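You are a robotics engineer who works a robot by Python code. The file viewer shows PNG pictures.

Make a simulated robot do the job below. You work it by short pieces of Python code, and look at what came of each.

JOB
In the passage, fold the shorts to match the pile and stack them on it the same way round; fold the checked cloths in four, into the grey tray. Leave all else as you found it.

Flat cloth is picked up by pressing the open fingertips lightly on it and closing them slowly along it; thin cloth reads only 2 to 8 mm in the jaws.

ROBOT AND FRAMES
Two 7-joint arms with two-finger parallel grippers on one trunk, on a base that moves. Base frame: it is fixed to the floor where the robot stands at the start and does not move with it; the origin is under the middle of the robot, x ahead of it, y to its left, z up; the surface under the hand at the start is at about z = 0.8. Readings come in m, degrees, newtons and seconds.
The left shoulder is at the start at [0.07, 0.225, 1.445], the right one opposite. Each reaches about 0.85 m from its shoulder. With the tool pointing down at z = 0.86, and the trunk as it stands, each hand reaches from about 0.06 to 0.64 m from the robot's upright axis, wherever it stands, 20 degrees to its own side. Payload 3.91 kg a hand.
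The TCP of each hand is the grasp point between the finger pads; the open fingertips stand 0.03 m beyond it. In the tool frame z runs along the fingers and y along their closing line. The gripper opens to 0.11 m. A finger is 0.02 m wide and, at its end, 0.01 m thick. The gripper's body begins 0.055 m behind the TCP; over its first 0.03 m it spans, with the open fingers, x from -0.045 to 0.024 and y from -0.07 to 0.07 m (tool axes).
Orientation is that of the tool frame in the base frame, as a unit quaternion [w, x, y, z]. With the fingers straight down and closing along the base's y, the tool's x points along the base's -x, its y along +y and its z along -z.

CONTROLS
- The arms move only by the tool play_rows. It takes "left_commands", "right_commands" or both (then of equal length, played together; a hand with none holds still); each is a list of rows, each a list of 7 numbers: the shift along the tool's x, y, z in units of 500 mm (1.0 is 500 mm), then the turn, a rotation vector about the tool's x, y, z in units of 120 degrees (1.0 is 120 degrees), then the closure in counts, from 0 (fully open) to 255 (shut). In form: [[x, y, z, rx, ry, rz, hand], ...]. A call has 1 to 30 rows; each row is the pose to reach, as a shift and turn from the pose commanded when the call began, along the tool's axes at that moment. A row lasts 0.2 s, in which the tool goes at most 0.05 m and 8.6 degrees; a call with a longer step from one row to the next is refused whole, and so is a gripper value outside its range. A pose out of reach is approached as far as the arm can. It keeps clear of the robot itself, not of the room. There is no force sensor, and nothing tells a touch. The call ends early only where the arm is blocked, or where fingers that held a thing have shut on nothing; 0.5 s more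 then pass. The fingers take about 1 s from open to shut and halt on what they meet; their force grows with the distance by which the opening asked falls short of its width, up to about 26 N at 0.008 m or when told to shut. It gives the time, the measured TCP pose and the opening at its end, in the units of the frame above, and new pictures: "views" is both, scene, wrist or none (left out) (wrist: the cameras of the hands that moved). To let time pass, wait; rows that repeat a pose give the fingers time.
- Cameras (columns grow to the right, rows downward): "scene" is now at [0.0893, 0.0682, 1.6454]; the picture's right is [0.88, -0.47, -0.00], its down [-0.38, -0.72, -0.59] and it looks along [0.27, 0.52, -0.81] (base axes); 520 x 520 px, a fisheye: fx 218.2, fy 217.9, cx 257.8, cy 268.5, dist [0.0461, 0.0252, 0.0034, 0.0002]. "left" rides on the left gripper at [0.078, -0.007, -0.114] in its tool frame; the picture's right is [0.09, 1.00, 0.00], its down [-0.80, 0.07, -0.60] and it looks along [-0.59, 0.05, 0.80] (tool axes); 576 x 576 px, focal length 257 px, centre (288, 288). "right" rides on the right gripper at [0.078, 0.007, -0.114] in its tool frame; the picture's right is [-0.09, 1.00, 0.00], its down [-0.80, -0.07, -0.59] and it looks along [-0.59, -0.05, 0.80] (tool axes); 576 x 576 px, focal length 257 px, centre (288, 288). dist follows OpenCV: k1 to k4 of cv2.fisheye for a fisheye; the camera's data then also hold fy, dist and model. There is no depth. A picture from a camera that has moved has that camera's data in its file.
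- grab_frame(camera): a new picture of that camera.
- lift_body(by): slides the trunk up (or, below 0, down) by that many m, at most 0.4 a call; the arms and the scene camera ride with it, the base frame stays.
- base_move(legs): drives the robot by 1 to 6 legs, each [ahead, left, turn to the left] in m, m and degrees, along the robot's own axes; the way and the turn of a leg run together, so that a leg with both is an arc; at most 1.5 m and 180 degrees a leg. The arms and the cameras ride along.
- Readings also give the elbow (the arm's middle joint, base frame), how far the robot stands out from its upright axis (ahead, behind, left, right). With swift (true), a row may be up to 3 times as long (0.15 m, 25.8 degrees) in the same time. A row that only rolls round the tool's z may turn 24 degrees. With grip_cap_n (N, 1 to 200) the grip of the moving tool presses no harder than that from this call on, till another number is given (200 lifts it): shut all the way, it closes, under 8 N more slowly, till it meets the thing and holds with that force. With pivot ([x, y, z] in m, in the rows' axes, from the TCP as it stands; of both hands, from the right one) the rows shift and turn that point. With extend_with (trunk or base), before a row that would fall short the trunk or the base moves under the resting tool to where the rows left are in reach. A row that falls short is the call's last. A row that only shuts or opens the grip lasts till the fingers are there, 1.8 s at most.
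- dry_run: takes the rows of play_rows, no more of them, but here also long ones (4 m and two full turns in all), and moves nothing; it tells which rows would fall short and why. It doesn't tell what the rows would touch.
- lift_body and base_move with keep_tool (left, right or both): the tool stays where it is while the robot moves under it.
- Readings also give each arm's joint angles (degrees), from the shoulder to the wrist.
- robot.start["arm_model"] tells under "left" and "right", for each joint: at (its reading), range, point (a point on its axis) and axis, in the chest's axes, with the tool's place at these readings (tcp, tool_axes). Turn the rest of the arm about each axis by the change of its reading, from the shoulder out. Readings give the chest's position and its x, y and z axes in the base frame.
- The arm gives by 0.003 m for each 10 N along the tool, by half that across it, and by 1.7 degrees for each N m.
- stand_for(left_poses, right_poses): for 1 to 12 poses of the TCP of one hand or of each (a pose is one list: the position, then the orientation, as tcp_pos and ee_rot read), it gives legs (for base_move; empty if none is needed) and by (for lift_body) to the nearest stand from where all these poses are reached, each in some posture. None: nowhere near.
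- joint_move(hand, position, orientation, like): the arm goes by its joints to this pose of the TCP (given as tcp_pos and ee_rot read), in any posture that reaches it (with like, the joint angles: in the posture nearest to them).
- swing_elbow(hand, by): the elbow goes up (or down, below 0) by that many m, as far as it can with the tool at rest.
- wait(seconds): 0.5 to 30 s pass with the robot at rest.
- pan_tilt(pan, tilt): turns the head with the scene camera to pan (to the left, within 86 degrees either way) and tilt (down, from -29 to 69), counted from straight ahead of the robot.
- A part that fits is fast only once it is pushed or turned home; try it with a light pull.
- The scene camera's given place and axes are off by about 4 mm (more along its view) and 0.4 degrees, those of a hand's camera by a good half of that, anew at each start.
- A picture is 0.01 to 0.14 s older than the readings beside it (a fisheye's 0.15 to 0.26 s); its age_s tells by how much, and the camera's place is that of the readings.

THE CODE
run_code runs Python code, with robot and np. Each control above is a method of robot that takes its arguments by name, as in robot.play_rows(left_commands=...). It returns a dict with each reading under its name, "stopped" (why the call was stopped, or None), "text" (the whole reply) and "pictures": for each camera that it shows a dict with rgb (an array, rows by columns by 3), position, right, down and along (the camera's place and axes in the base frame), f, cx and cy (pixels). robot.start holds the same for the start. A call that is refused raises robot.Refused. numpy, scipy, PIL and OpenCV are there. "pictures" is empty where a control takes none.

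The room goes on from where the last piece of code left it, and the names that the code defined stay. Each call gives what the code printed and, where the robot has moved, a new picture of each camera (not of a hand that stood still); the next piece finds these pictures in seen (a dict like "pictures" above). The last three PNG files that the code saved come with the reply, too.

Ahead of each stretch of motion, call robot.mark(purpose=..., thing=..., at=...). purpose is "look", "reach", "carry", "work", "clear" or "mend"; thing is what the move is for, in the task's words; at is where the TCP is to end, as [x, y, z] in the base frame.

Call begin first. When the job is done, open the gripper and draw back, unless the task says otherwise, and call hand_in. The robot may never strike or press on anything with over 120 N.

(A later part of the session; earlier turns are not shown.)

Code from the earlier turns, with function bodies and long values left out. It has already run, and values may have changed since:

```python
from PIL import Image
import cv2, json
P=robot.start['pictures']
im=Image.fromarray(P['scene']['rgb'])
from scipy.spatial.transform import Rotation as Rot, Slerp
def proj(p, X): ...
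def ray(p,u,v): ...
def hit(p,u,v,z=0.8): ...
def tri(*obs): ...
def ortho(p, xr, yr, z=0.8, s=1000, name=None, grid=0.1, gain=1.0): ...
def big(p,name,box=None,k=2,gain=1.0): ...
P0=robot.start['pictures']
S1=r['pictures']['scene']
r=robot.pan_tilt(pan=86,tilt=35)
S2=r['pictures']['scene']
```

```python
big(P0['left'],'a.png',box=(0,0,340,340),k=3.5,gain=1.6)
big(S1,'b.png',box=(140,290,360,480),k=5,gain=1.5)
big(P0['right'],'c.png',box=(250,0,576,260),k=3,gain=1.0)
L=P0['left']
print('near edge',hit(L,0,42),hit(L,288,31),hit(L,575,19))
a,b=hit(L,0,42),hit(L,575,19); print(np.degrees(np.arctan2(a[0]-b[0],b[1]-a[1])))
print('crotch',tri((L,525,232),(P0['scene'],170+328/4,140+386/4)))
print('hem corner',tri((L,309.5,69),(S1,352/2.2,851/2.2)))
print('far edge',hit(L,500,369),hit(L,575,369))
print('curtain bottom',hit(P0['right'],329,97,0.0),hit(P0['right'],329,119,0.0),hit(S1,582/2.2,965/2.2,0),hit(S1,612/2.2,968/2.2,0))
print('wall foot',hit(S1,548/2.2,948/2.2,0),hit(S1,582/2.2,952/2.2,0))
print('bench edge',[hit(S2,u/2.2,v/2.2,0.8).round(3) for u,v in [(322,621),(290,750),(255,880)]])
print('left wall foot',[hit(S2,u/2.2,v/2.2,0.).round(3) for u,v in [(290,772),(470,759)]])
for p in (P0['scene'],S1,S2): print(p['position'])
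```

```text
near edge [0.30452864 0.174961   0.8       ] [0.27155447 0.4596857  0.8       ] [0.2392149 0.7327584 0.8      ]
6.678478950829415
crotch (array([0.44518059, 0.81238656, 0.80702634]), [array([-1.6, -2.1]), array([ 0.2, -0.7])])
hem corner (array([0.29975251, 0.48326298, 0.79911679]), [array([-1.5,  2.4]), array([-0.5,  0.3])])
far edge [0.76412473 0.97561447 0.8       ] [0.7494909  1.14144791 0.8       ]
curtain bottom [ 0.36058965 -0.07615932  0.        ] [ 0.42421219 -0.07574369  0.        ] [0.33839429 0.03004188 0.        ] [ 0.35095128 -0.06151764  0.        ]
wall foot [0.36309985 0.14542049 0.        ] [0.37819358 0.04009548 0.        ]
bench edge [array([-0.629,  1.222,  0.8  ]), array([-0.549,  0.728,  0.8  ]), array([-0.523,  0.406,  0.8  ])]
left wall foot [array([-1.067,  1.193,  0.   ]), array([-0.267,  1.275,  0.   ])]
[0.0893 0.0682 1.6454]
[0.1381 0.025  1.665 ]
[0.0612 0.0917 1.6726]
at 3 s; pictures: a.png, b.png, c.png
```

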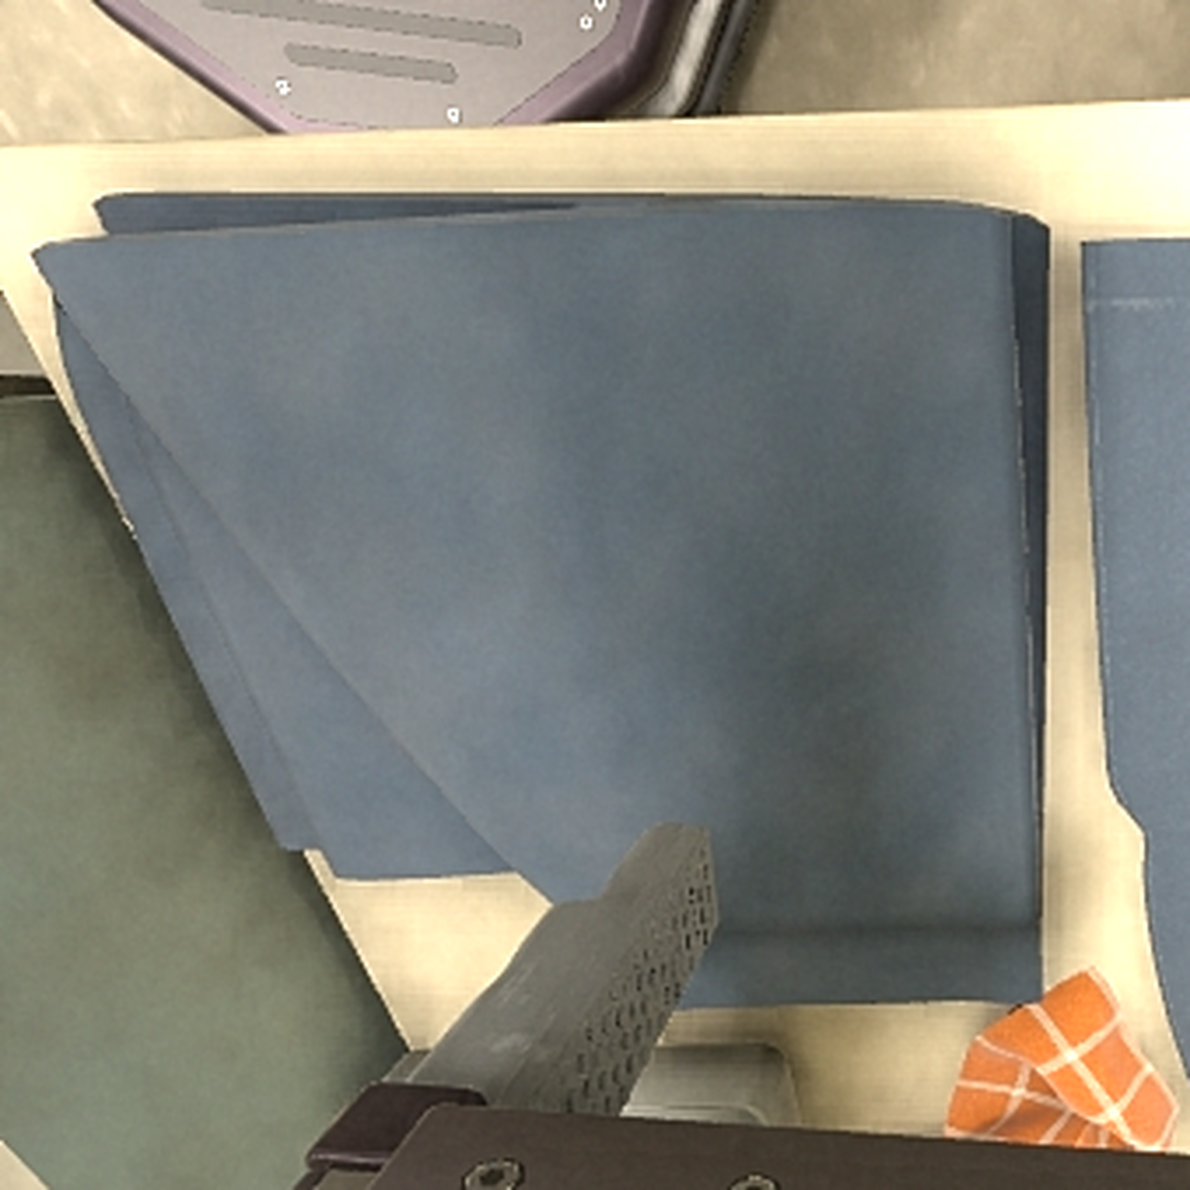

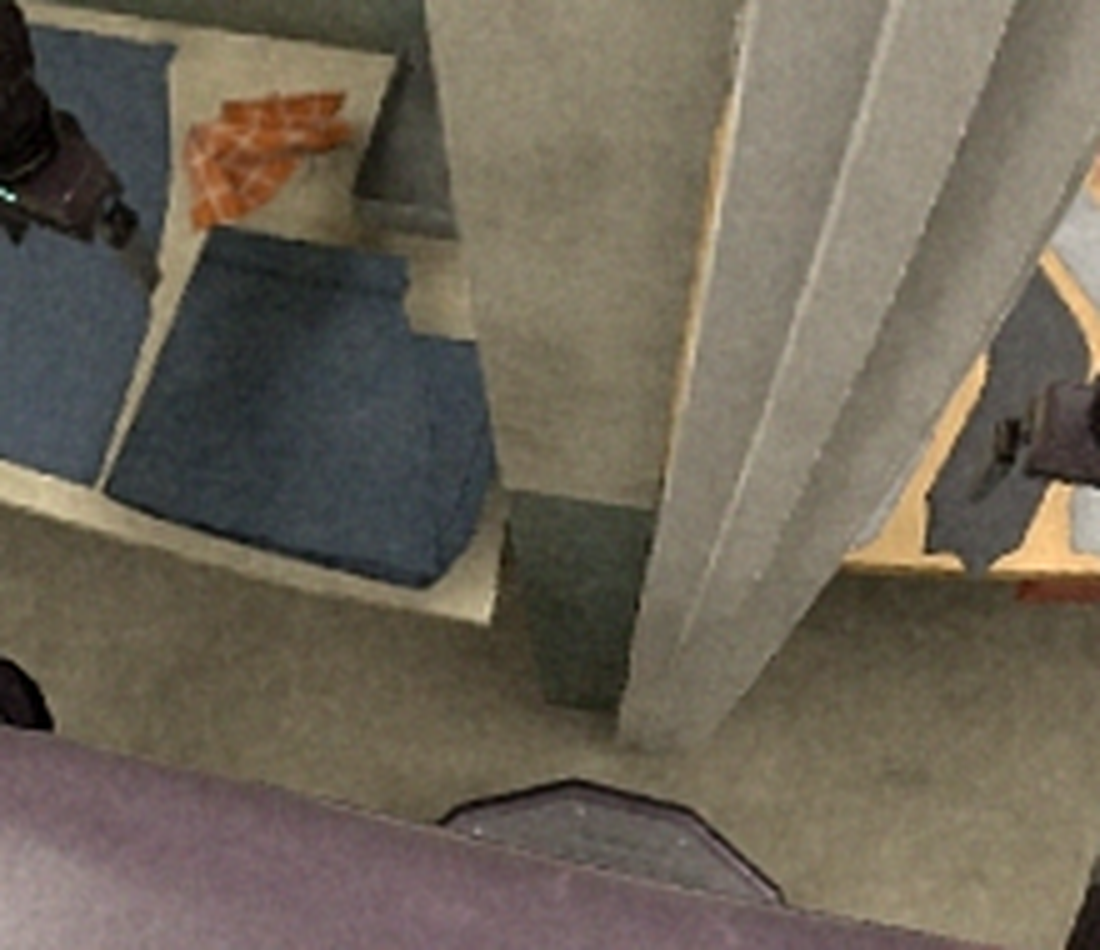

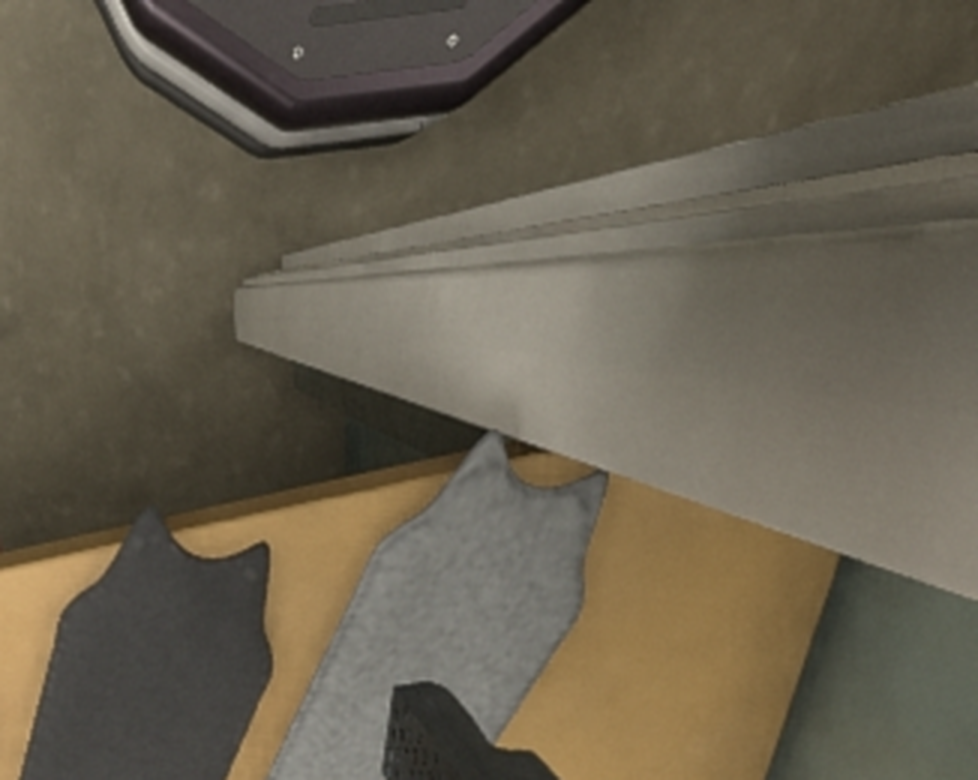

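```python
TH=np.radians(6.5); RW=Rot.from_euler('z',TH); 
def W(u,v,z): return RW.apply([u,v,z])          # room -> base
def Rm(X): return RW.inv().apply(np.asarray(X,float))   # base -> room
def q2R(q): return Rot.from_quat([q[1],q[2],q[3],q[0]])
def R2q(R): q=R.as_quat(); return [q[3],q[0],q[1],q[2]]
DOWN=Rot.from_quat([0,1,0,0])
def ori(yaw=0,tu=0,tv=0):
    # yaw about vertical in the room frame; tu: fingertips lean toward +u, tv: toward +v (deg)
    return RW*Rot.from_rotvec(np.radians([tv,-tu,0]))*Rot.from_euler('z',yaw,degrees=True)*DOWN
AM=robot.start['arm_model']
def fk(hand,q):
    m=AM[hand]; R=Rot.identity(); t=np.zeros(3); pts=[]
    for i in range(7):
        p=np.array(m['point'][i]); a=np.array(m['axis'][i]); a=a/np.linalg.norm(a)
        pts.append(R.apply(p)+t)
        Ri=Rot.from_rotvec(a*np.radians(q[i]-m['at'][i]))
        t=R.apply(p-Ri.apply(p))+t; R=R*Ri
    return R.apply(m['tcp'])+t, R*Rot.from_matrix(np.array(m['tool_axes']).T), np.array(pts)
def orthoR(p,ur,vr,z=0.8,s=1000,name=None,grid=0.1,gain=1.0):
    q=dict(p)
    for k in ('position','right','down','along'): q[k]=Rm(p[k])
    return ortho(q,ur,vr,z,s,name,grid,gain)
def hitR(p,u,v,z=0.8): return Rm(hit(p,u,v,z))
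ST=dict(r)
def upd(r):
    ST.update({k:v for k,v in r.items() if k not in('pictures','text')}); return r
def pose(h): return np.array(ST[h+'_tcp_pos']), q2R(ST[h+'_ee_rot'])
def show():
    for h in ('left','right'):
        p,R=pose(h); M=(RW.inv()*R).as_matrix()
        print(h,'room',Rm(p).round(4),'z',M[:,2].round(2),'x',M[:,0].round(2),'open',ST[h+'_opening'],'elbow',Rm(ST[h+'_elbow']).round(2),ST[h+'_joint angles'])
    b=ST['robot x, y, heading']; print('base',Rm([b[0],b[1],0]).round(3)[:2],round(b[2]-6.5,1),'chest z',ST['chest position'][2],'out',ST['stands out'],'stopped',ST['stopped'],'t',ST['time'])
show()
def rows_for(h,poses,start=None):
    p0,R0=start or pose(h); out=[]
    for p,R,g in poses:
        out.append(list(R0.inv().apply(np.array(p)-p0)/0.5)+list(np.degrees((R0.inv()*R).as_rotvec())/120)+[float(g)])
    return out
d=robot.dry_run(right_commands=rows_for('right',[(np.array([0.20,-0.20,1.03]),DOWN,0)]))
print(d['text'])
print(robot.stand_for(left_poses=[list(W(0.8,1.0,0.83))+R2q(ori(0))],right_poses=[list(W(0.38,1.05,0.83))+R2q(ori(0))])['text'])
orthoR(P0['left'],(0.25,0.95),(0.05,1.35),name='a.png',gain=1.3,grid=0.05)
orthoR(S1,(0.25,0.95),(0.05,1.35),name='b.png',gain=1.6,grid=0.05)
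for h in AM:
    print(h, fk(h,[0]*7)[0].round(3), fk(h,[0]*7)[2].round(3))
```

```text
left room [0.4523 0.4224 1.0368] z [-0. -0. -1.] x [-0.99  0.11  0.  ] open 0.11 elbow [0.19 0.5  1.4 ] [48.3, 78.5, -68.1, 90.6, -70.8, -7.8, 99.2]
right room [ 0.4002 -0.2712  0.9868] z [-0. -0. -1.] x [-0.99  0.11  0.  ] open 0.11 elbow [ 0.06 -0.2   1.15] [-1.0, -7.4, 13.5, 100.4, -42.8, -100.3, 28.6]
base [-0.001  0.001] -6.4 chest z 1.4448 out [0.48, 0.26, 0.58, 0.31] stopped None t 3.4
right hand would fall short: row 1 (row 1: the arm would meet the robot's body; short by 0.229 m and 0.0 degrees; another posture of the arm reaches the last pose; with extend_with the robot looks for a place from which the rows are in reach)
legs: [[0.225, 0.9, 0.0]]
by: -0.1
left [ 0.068  0.224 -0.849] [[ 0.066  0.153  0.001]
 [ 0.066  0.223  0.001]
 [ 0.066  0.223 -0.089]
 [ 0.087  0.223 -0.299]
 [ 0.068  0.224 -0.584]
 [ 0.068  0.224 -0.659]
 [ 0.068  0.224 -0.714]]
right [ 0.068 -0.226 -0.85 ] [[ 0.066 -0.157  0.   ]
 [ 0.066 -0.227 -0.   ]
 [ 0.066 -0.227 -0.09 ]
 [ 0.087 -0.227 -0.3  ]
 [ 0.067 -0.226 -0.585]
 [ 0.068 -0.226 -0.66 ]
 [ 0.068 -0.226 -0.715]]
at 3 s; pictures: scene, a.png, b.png
```

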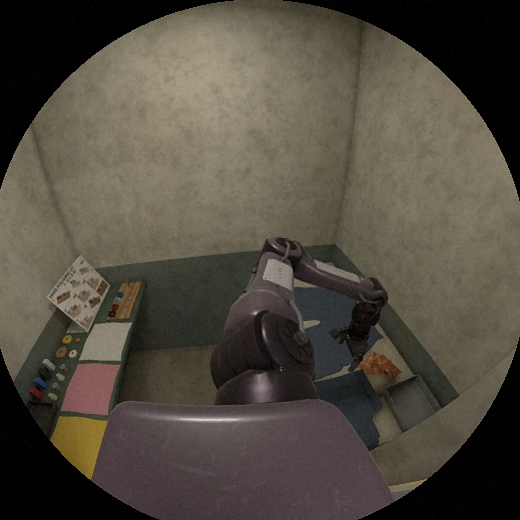

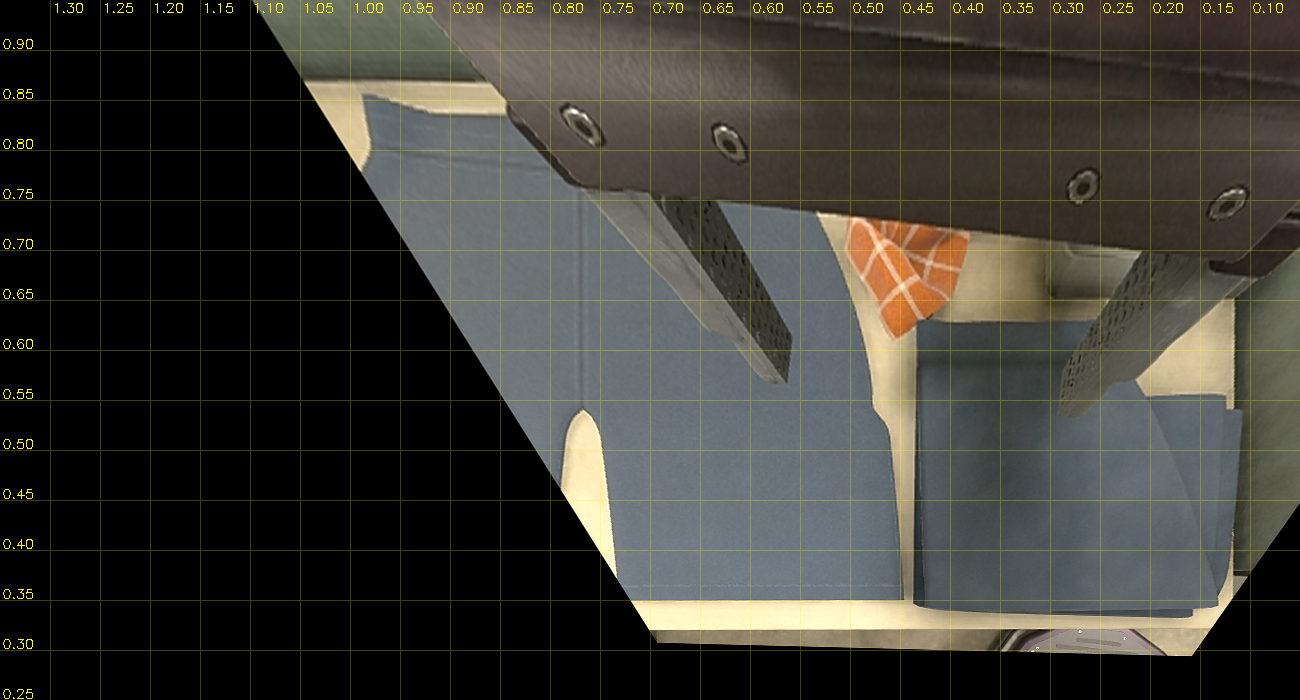

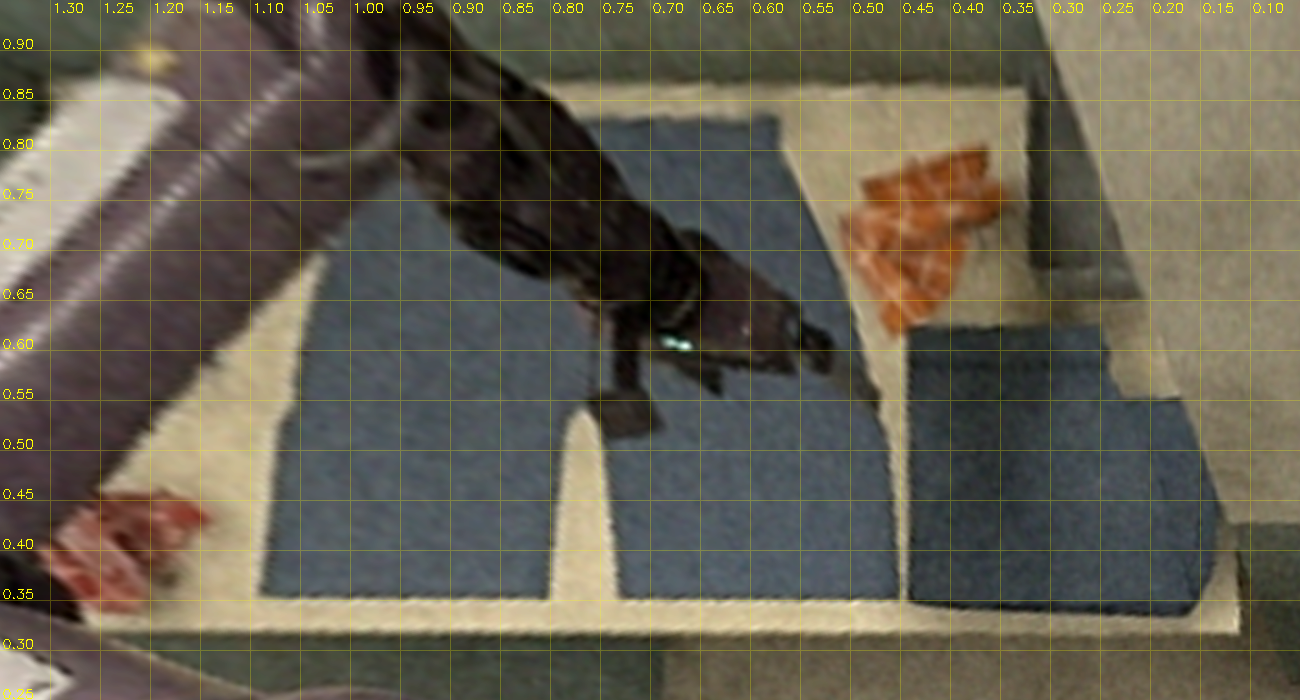

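```python
from scipy.optimize import least_squares
def ikfam(hand,p,R,q0,j3=None,w=1e-3):
    m=AM[hand]; lo=np.array(m['range'])[:,0]+1; hi=np.array(m['range'])[:,1]-1
    q0=np.clip(np.array(q0,float),lo+.01,hi-.01)
    def f(q):
        a,B,_=fk(hand,q); e=list((a-p)*100)+list((B*R.inv()).as_rotvec()*30)+list((q-q0)*w)
        if j3 is not None: e.append((q[2]-j3)*0.3)
        return e
    s=least_squares(f,q0,bounds=(lo,hi),max_nfev=60); a,B,pts=fk(hand,s.x)
    return s.x,np.linalg.norm(a-p),np.degrees((B*R.inv()).magnitude()),pts
for tgt in ([0.25,-0.25,1.0],[0.22,-0.30,1.0],[0.22,-0.35,1.0],[0.25,-0.30,0.93],[0.28,-0.25,0.99],[0.22,-0.32,0.93]):
    p0,_=pose('right'); ps=[(p0+(np.array(tgt)-p0)*k/6,DOWN,0) for k in range(1,7)]
    print(tgt,robot.dry_run(right_commands=rows_for('right',ps))['text'])
for dz in (-0.6,-0.5,-0.4):
  for x in (0.3,0.45,0.6):
    print('dz',dz,'x',x)
    for j3 in (20,0,-20,-40,-60):
        q,e,a,pts=ikfam('left',np.array([x,0.15,dz]),DOWN,[10,10,j3,90,0,-80,0],j3)
        if e<0.003 and a<1: print('   ',q.round(0),pts[3].round(2))
```

```text
[0.25, -0.25, 1.0] right hand would fall short: row 1, 2, 3, 4, 5, 6 (row 1: the arm would meet the robot's body; short by 0.02 m and 0.0 degrees; another posture of the arm reaches the last pose; with extend_with the robot looks for a place from which the rows are in reach)
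[0.22, -0.3, 1.0] right hand would fall short: row 1, 2, 3, 4, 5, 6 (row 1: the arm would meet the robot's body; short by 0.034 m and 0.0 degrees; another posture of the arm reaches the last pose; with extend_with the robot looks for a place from which the rows are in reach)
[0.22, -0.35, 1.0] right hand would fall short: row 1, 2, 3, 4, 5, 6 (row 1: the arm would meet the robot's body; short by 0.038 m and 0.0 degrees; another posture of the arm reaches the last pose; with extend_with the robot looks for a place from which the rows are in reach)
[0.25, -0.3, 0.93] every row is in reach
[0.28, -0.25, 0.99] right hand would fall short: row 1, 2, 3, 4, 5, 6 (row 1: the arm would meet the robot's body; short by 0.007 m and 0.0 degrees; another posture of the arm reaches the last pose; with extend_with the robot looks for a place from which the rows are in reach)
[0.22, -0.32, 0.93] right hand would fall short: row 4, 5, 6 (row 4: the arm would meet the robot's body; short by 0.038 m and 0.0 degrees; another posture of the arm reaches the last pose; with extend_with the robot looks for a place from which the rows are in reach)
dz -0.6 x 0.3
    [-19. -22.  -1.  91.  49. -62. -52.] [-0.01  0.11 -0.27]
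    [-16.  16. -20.  93. -28. -71.  50.] [ 0.    0.3  -0.28]
    [  0.  30. -40.  90. -51. -60.  91.] [ 0.08  0.36 -0.26]
    [ 14.  37. -60.  90. -53. -50. 108.] [ 0.14  0.39 -0.24]
dz -0.6 x 0.45
    [  9. -15.  -0.  64.  42. -68. -38.] [ 0.13  0.14 -0.28]
    [ 12.  10. -20.  65. -40. -69.  56.] [ 0.15  0.27 -0.28]
    [ 24.  18. -40.  60. -56. -54.  84.] [ 0.2   0.3  -0.26]
    [ 34.  23. -60.  59. -59. -41. 100.] [ 0.23  0.32 -0.23]
dz -0.6 x 0.6
dz -0.5 x 0.3
    [-18.  -0.  -0. 108. -72. -90.  72.] [-0.01  0.22 -0.29]
    [-24.   9. -20. 114.  17. -88.   5.] [-0.04  0.26 -0.28]
dz -0.5 x 0.45
    [  9.  -1.  -0.  81. -65. -91.  65.] [ 0.13  0.22 -0.29]
    [  6.  -1. -20.  84.  51. -91. -31.] [ 0.12  0.21 -0.3 ]
dz -0.5 x 0.6
    [ 49. -17.  20.  26.  57. -59. -54.] [ 0.3   0.14 -0.17]
    [ 39. -12.  -0.  39.  39. -75. -30.] [ 0.27  0.16 -0.22]
    [ 46.   4. -20.  32. -51. -68.  60.] [ 0.29  0.24 -0.19]
    [ 55.   5. -40.  20. -61. -50.  76.] [ 0.32  0.23 -0.16]
dz -0.4 x 0.3
    [ -25.  -13.   -0.  128.  -43. -107.   36.] [-0.04  0.16 -0.27]
    [ -23.   12.  -20.  129.   11. -104.   12.] [-0.03  0.28 -0.28]
    [  -9.   28.  -40.  127.   53. -108.   -6.] [ 0.04  0.35 -0.27]
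    [   7.   37.  -60.  125.   79. -114.  -14.] [ 0.11  0.39 -0.25]
dz -0.4 x 0.45
    [   4.   -9.   -0.  102.  -28. -108.   28.] [ 0.11  0.18 -0.29]
    [   6.    5.  -20.  102.   25. -108.   -4.] [ 0.12  0.24 -0.29]
    [  17.   16.  -39.   97.   66. -114.  -28.] [ 0.16  0.29 -0.27]
dz -0.4 x 0.6
    [ 34.  -5.  -0.  63. -28. -98.  30.] [ 0.25  0.2  -0.24]
at 3 s; pictures: scene
```

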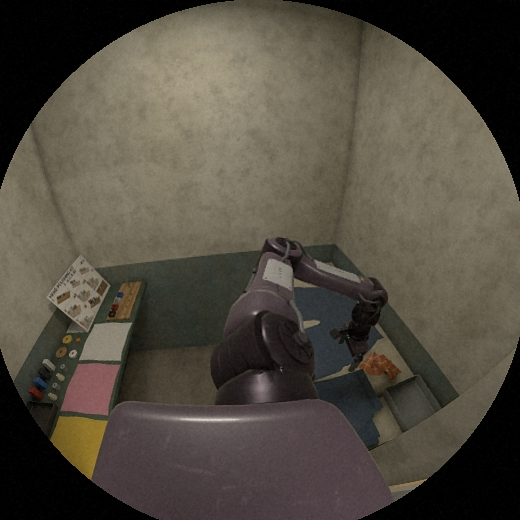

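```python
def dry(h,poses):
    t=robot.dry_run(**{h+'_commands':rows_for(h,poses)})['text']; return t
for z in (0.85,0.95):
    Rz=Rot.from_euler('z',180,degrees=True)*DOWN
    R9=Rot.from_euler('z',-90,degrees=True)*DOWN
    ps=[(np.array([0.40,0.2,0.95]),DOWN,0),(np.array([0.35,0.0,z]),DOWN,0)]+[(np.array([x,0.0,z]),DOWN,0) for x in np.arange(0.32,0.09,-0.02)]
    print(z,dry('left',ps))
print(np.arange(0.32,0.09,-0.02))
```

```text
0.85 every row is in reach
0.95 left hand would fall short: row 8, 9, 10, 11, 12, 13, 14 (row 8: joint 5, 7 at its end (1 is at the shoulder); short by 0.011 m and 0.0 degrees; another posture of the arm reaches the last pose; with extend_with the robot looks for a place from which the rows are in reach)
[0.32 0.3  0.28 0.26 0.24 0.22 0.2  0.18 0.16 0.14 0.12 0.1 ]
at 3 s; pictures: scene
```

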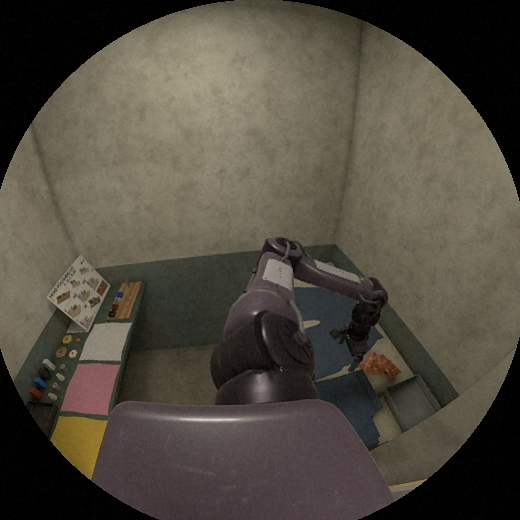

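```python
CMD={}; GR={'left':0,'right':0}
def sync():
    for h in ('left','right'): CMD[h]=pose(h)
sync()
def g_of(w): return float(np.clip(255*(1-w/0.11),0,255))
def path(h,wps,n,ease=True,start=None):
    # wps: list of (pos_base,R,grip); n rows, spaced evenly along the (rounded) way
    p0,R0=start[:2] if start else CMD[h]; g0=start[2] if start else GR[h]
    Ps=np.array([p0]+[w[0] for w in wps]); Rs=Rot.concatenate([R0]+[w[1] for w in wps]); G=np.array([g0]+[w[2] for w in wps],float)
    d=[max(np.linalg.norm(Ps[i+1]-Ps[i])/0.05,np.degrees((Rs[i].inv()*Rs[i+1]).magnitude())/8.6,1e-3) for i in range(len(wps))]
    s=np.r_[0,np.cumsum(d)]; t=np.arange(1,n+1)/n
    if ease: t=0.6*t+0.4*(3*t**2-2*t**3)
    t=np.clip(t*s[-1],0,s[-1]); sl=Slerp(s,Rs)
    return [(np.array([np.interp(x,s,Ps[:,k]) for k in range(3)]),sl(x),float(np.interp(x,s,G))) for x in t]
def need(h,wps,speed=0.8):
    p,R=CMD[h]; s=0
    for w in wps:
        s+=max(np.linalg.norm(w[0]-p)/0.05,np.degrees((R.inv()*w[1]).magnitude())/8.6); p,R=w[0],w[1]
    return max(1,int(np.ceil(s*1.22/min(speed,1.0))))
def dryp(seq):
    kw={h+'_commands':rows_for(h,ps if len(ps)<=30 else [ps[int(round(i))] for i in np.linspace(0,len(ps)-1,30)],CMD[h]) for h,ps in seq.items()}
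    return robot.dry_run(**kw)['text']
def play(seq,views='none',**kw):
    n=len(next(iter(seq.values()))); r=None
    for a in range(0,n,30):
        k={h+'_commands':rows_for(h,ps[a:a+30],CMD[h]) for h,ps in seq.items()}
        if views!='none' and a+30>=n: k['views']=views
        r=upd(robot.play_rows(**k,**kw))
        for h,ps in seq.items():
            e=ps[a:a+30][-1]; CMD[h]=(np.array(e[0]),e[1]); GR[h]=e[2]
        if r['stopped']:
            print('STOPPED',r['stopped']); print(r['text']); sync(); break
    return r
def go(speed=0.8,views='none',check=True,n=None,**hw):
    n=n or max(need(h,w,speed) for h,w in hw.items())
    seq={h:path(h,w,n) for h,w in hw.items()}
    if check:
        t=dryp(seq)
        if 'fall short' in t: print('DRY:',t); raise RuntimeError('not in reach')
    return play(seq,views)
def base_to(*tg,**kw):
    b=ST['robot x, y, heading']; p=np.array([b[0],b[1],0.]); hd=b[2]; legs=[]
    for u,v,h in tg:
        q=W(u,v,0); d=Rot.from_euler('z',-hd,degrees=True).apply(q-p); dh=h+6.5-hd
        a=np.radians(dh)
        legs.append([float(d[0]),float(d[1]),float(dh)]); p=q; hd=h+6.5
    print('legs',np.round(legs,3).tolist())
    r=upd(robot.base_move(legs=legs,**kw)); sync(); return r
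robot.mark(purpose='reach',thing='the shorts in the passage (right hand tucked in to pass the curtain)',at=[0.25,-0.30,0.93])
go(right=[(np.array([0.25,-0.30,0.93]),DOWN,0)])
show()
```

```text
left room [0.4521 0.4224 1.0368] z [-0. -0. -1.] x [-0.99  0.11  0.  ] open 0.11 elbow [0.19 0.5  1.4 ] [48.3, 78.3, -68.1, 90.3, -70.9, -7.8, 99.1]
right room [ 0.2133 -0.3267  0.93  ] z [-0. -0. -1.] x [-0.99  0.11  0.  ] open 0.11 elbow [-0.09 -0.18  1.18] [-30.5, -9.5, 28.4, 115.4, -49.3, -81.2, 19.8]
base [-0.001  0.001] -6.4 chest z 1.4448 out [0.45, 0.26, 0.58, 0.37] stopped None t 5.9
at 6 s; pictures: scene, right
```

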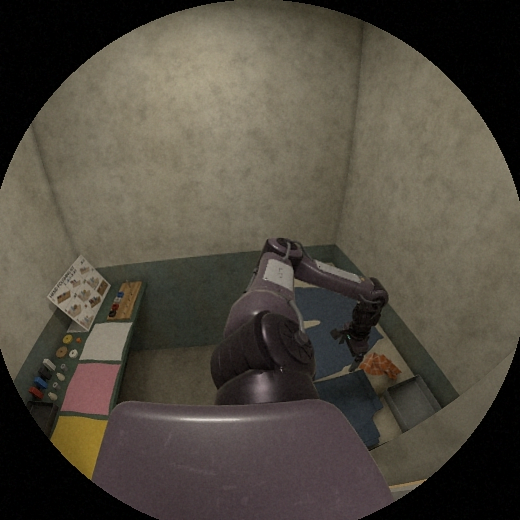

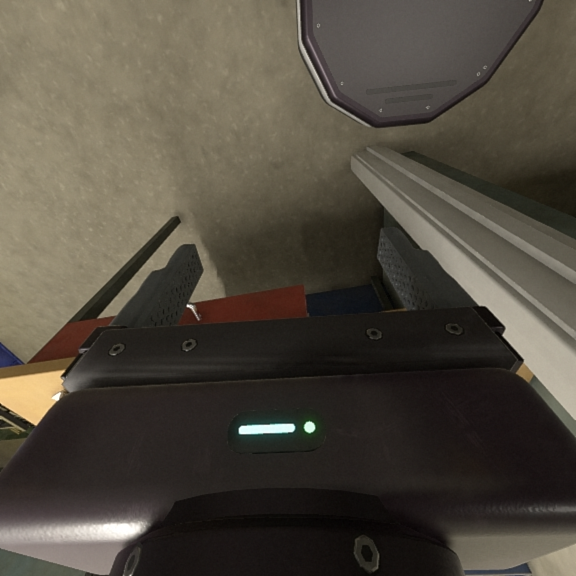

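```python
robot.mark(purpose='reach',thing='the shorts in the passage',at=list(W(0.48,1.08,1.04)))
upd(robot.pan_tilt(pan=0,tilt=55))
r=base_to((-0.01,0.50,-6.4),(0.08,0.61,0))
show()
S3=robot.grab_frame(camera='scene')['pictures']['scene']
L3=robot.grab_frame(camera='left')['pictures']['left']
R3=robot.grab_frame(camera='right')['pictures']['right']
orthoR(S3,(0.25,0.95),(0.05,1.35),name='a.png',gain=1.6,grid=0.05)
big(R3,'b.png',box=(0,0,576,380),k=2.2,gain=1.4)
big(L3,'c.png',box=(0,0,576,380),k=2.2,gain=1.2)
```

```text
legs [[-0.065, 0.495, -0.0], [0.077, 0.119, 6.4]]
left room [0.484  1.0808 1.0362] z [-0. -0. -1.] x [-1.    0.01  0.  ] open 0.11 elbow [0.22 1.13 1.4 ] [48.4, 78.4, -68.1, 90.4, -70.9, -7.8, 99.2]
right room [0.3232 0.3104 0.9303] z [ 0.  0. -1.] x [-1.    0.01  0.  ] open 0.11 elbow [0.01 0.42 1.18] [-29.3, -8.5, 29.9, 114.6, -57.8, -80.8, 27.3]
base [0.08  0.612] -0.8 chest z 1.4444 out [0.45, 0.26, 0.58, 0.38] stopped None t 13.5
at 13 s; pictures: scene, right, left, a.png, b.png, c.png
```

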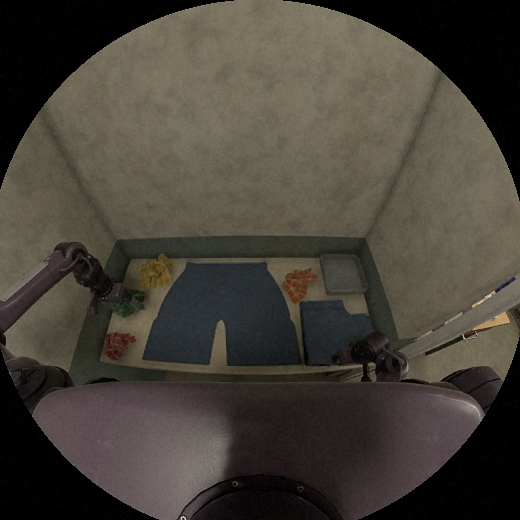

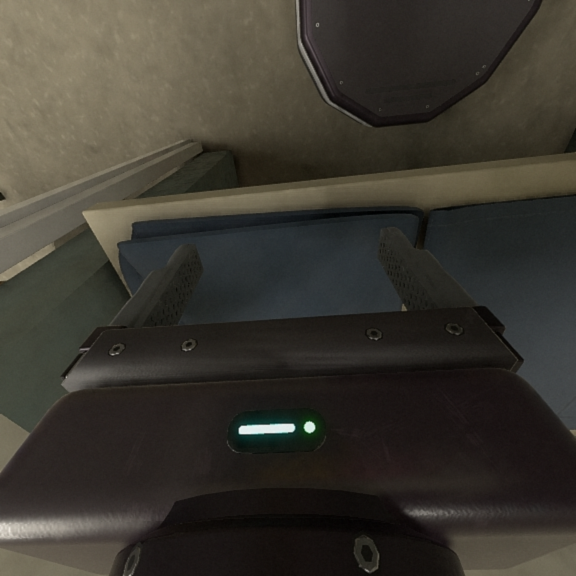

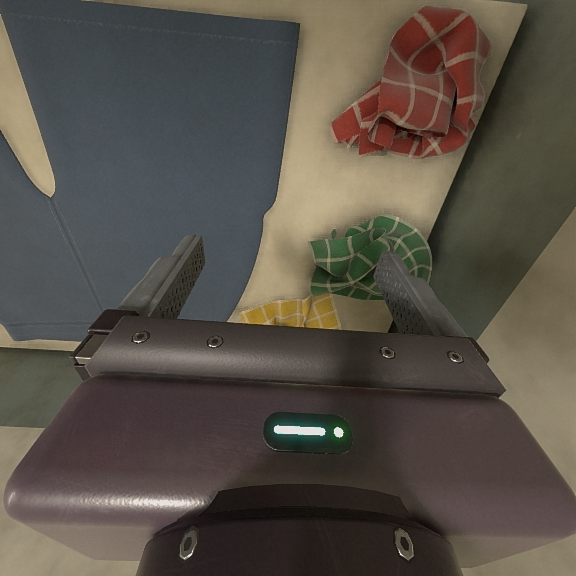

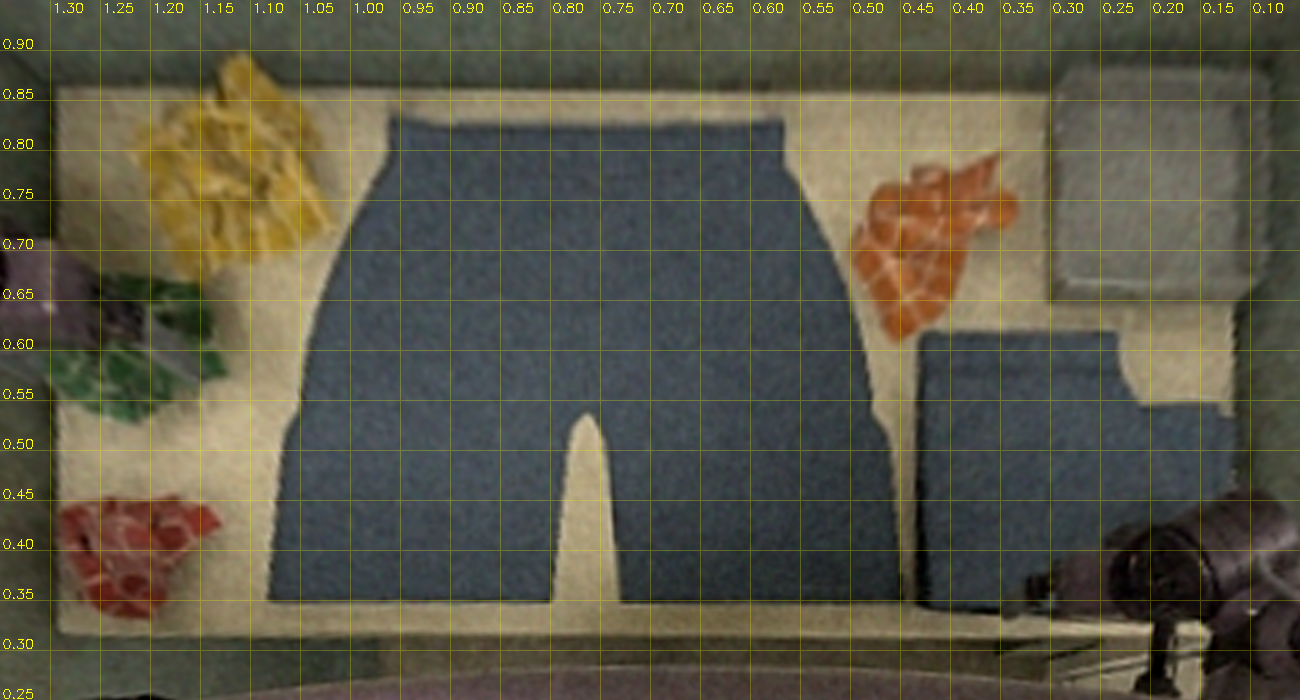

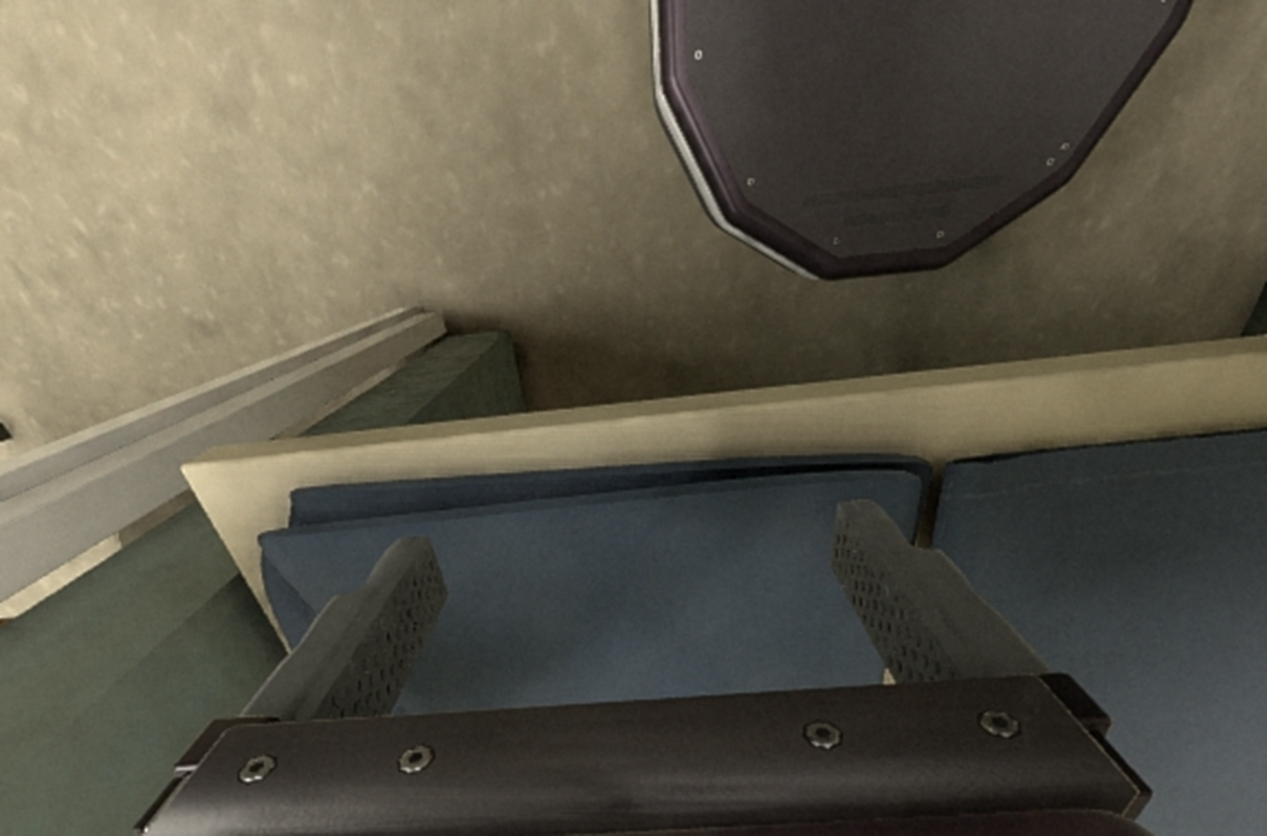

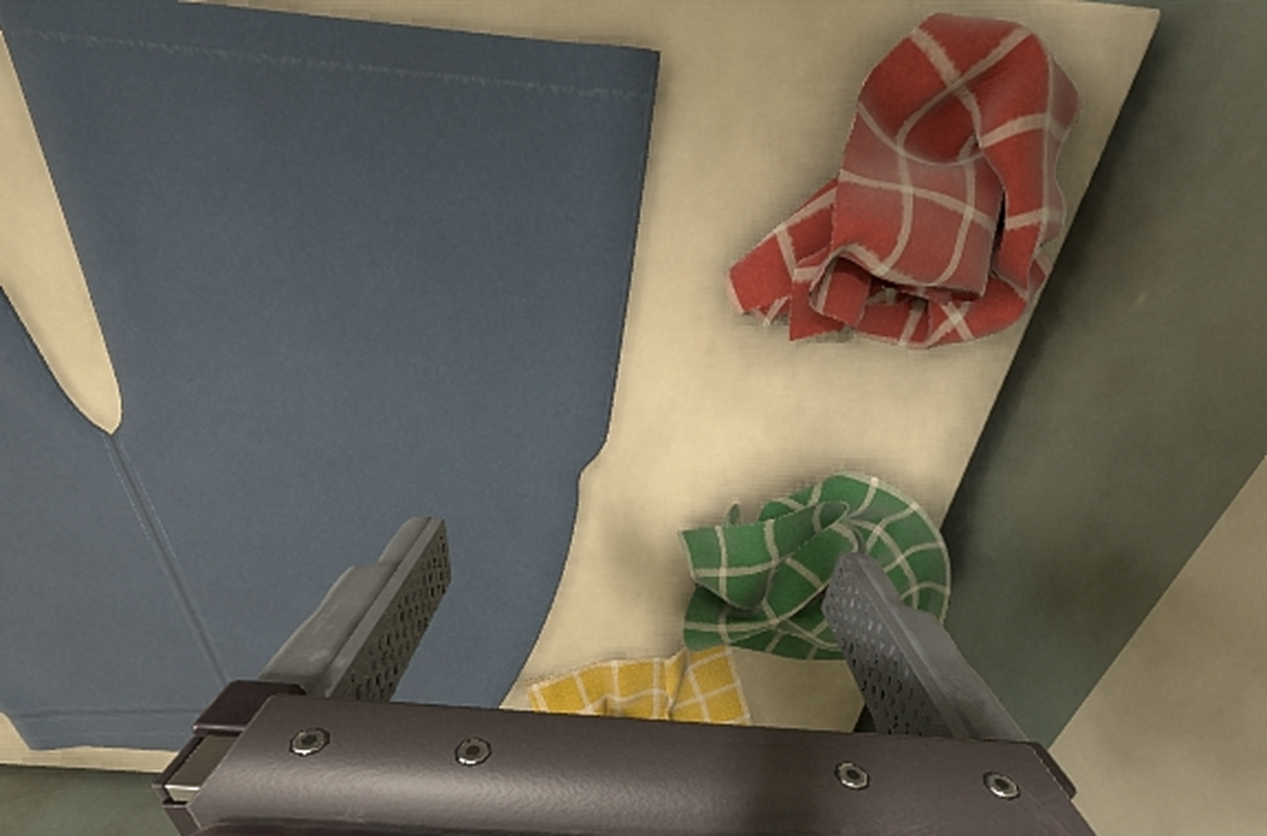

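```python
import time; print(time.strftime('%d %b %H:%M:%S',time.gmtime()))
def avg(cam,n=6):
    ps=[robot.grab_frame(camera=cam)['pictures'][cam] for _ in range(n)]
    p=dict(ps[-1]); p['rgb']=np.mean([q['rgb'].astype(float) for q in ps],0).round().astype(np.uint8); return p
R3=avg('right',4)
big(R3,'a.png',box=(300,180,480,290),k=7,gain=2.6)
big(R3,'b.png',box=(90,190,270,300),k=7,gain=2.6)
orthoR(L3,(0.28,0.9),(0.65,1.35),name='c.png',gain=1.3,grid=0.05,s=1700)
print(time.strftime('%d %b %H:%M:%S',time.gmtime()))
X,e=tri((P0['left'],525,232),(L3,51.5,196.5)); print('crotch',Rm(X),e)
X,e=tri((P0['left'],309.5,69),(R3,430,211)); print('hem R',Rm(X),e)
X,e=tri((P0['left'],9.5,72),(R3,118,244)); print('pile top corner',Rm(X),e)
X,e=tri((P0['left'],27,58),(R3,132,225)); print('pile low corner',Rm(X),e)
```

```text
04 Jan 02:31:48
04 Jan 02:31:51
crotch [0.53861323 0.76579675 0.80131671] [array([ 0.2, -1.1]), array([0.1, 1.2])]
hem R [0.3498669  0.44853333 0.79592221] [array([ 0.6, -0.7]), array([-0.8,  0.6])]
pile top corner [0.34602887 0.13946933 0.81078868] [array([-2.9,  0. ]), array([ 2.4, -0.9])]
pile low corner [0.33417796 0.15100414 0.79364165] [array([-2.7,  0.2]), array([ 2.3, -0.9])]
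at 13 s; pictures: a.png, b.png, c.png
```

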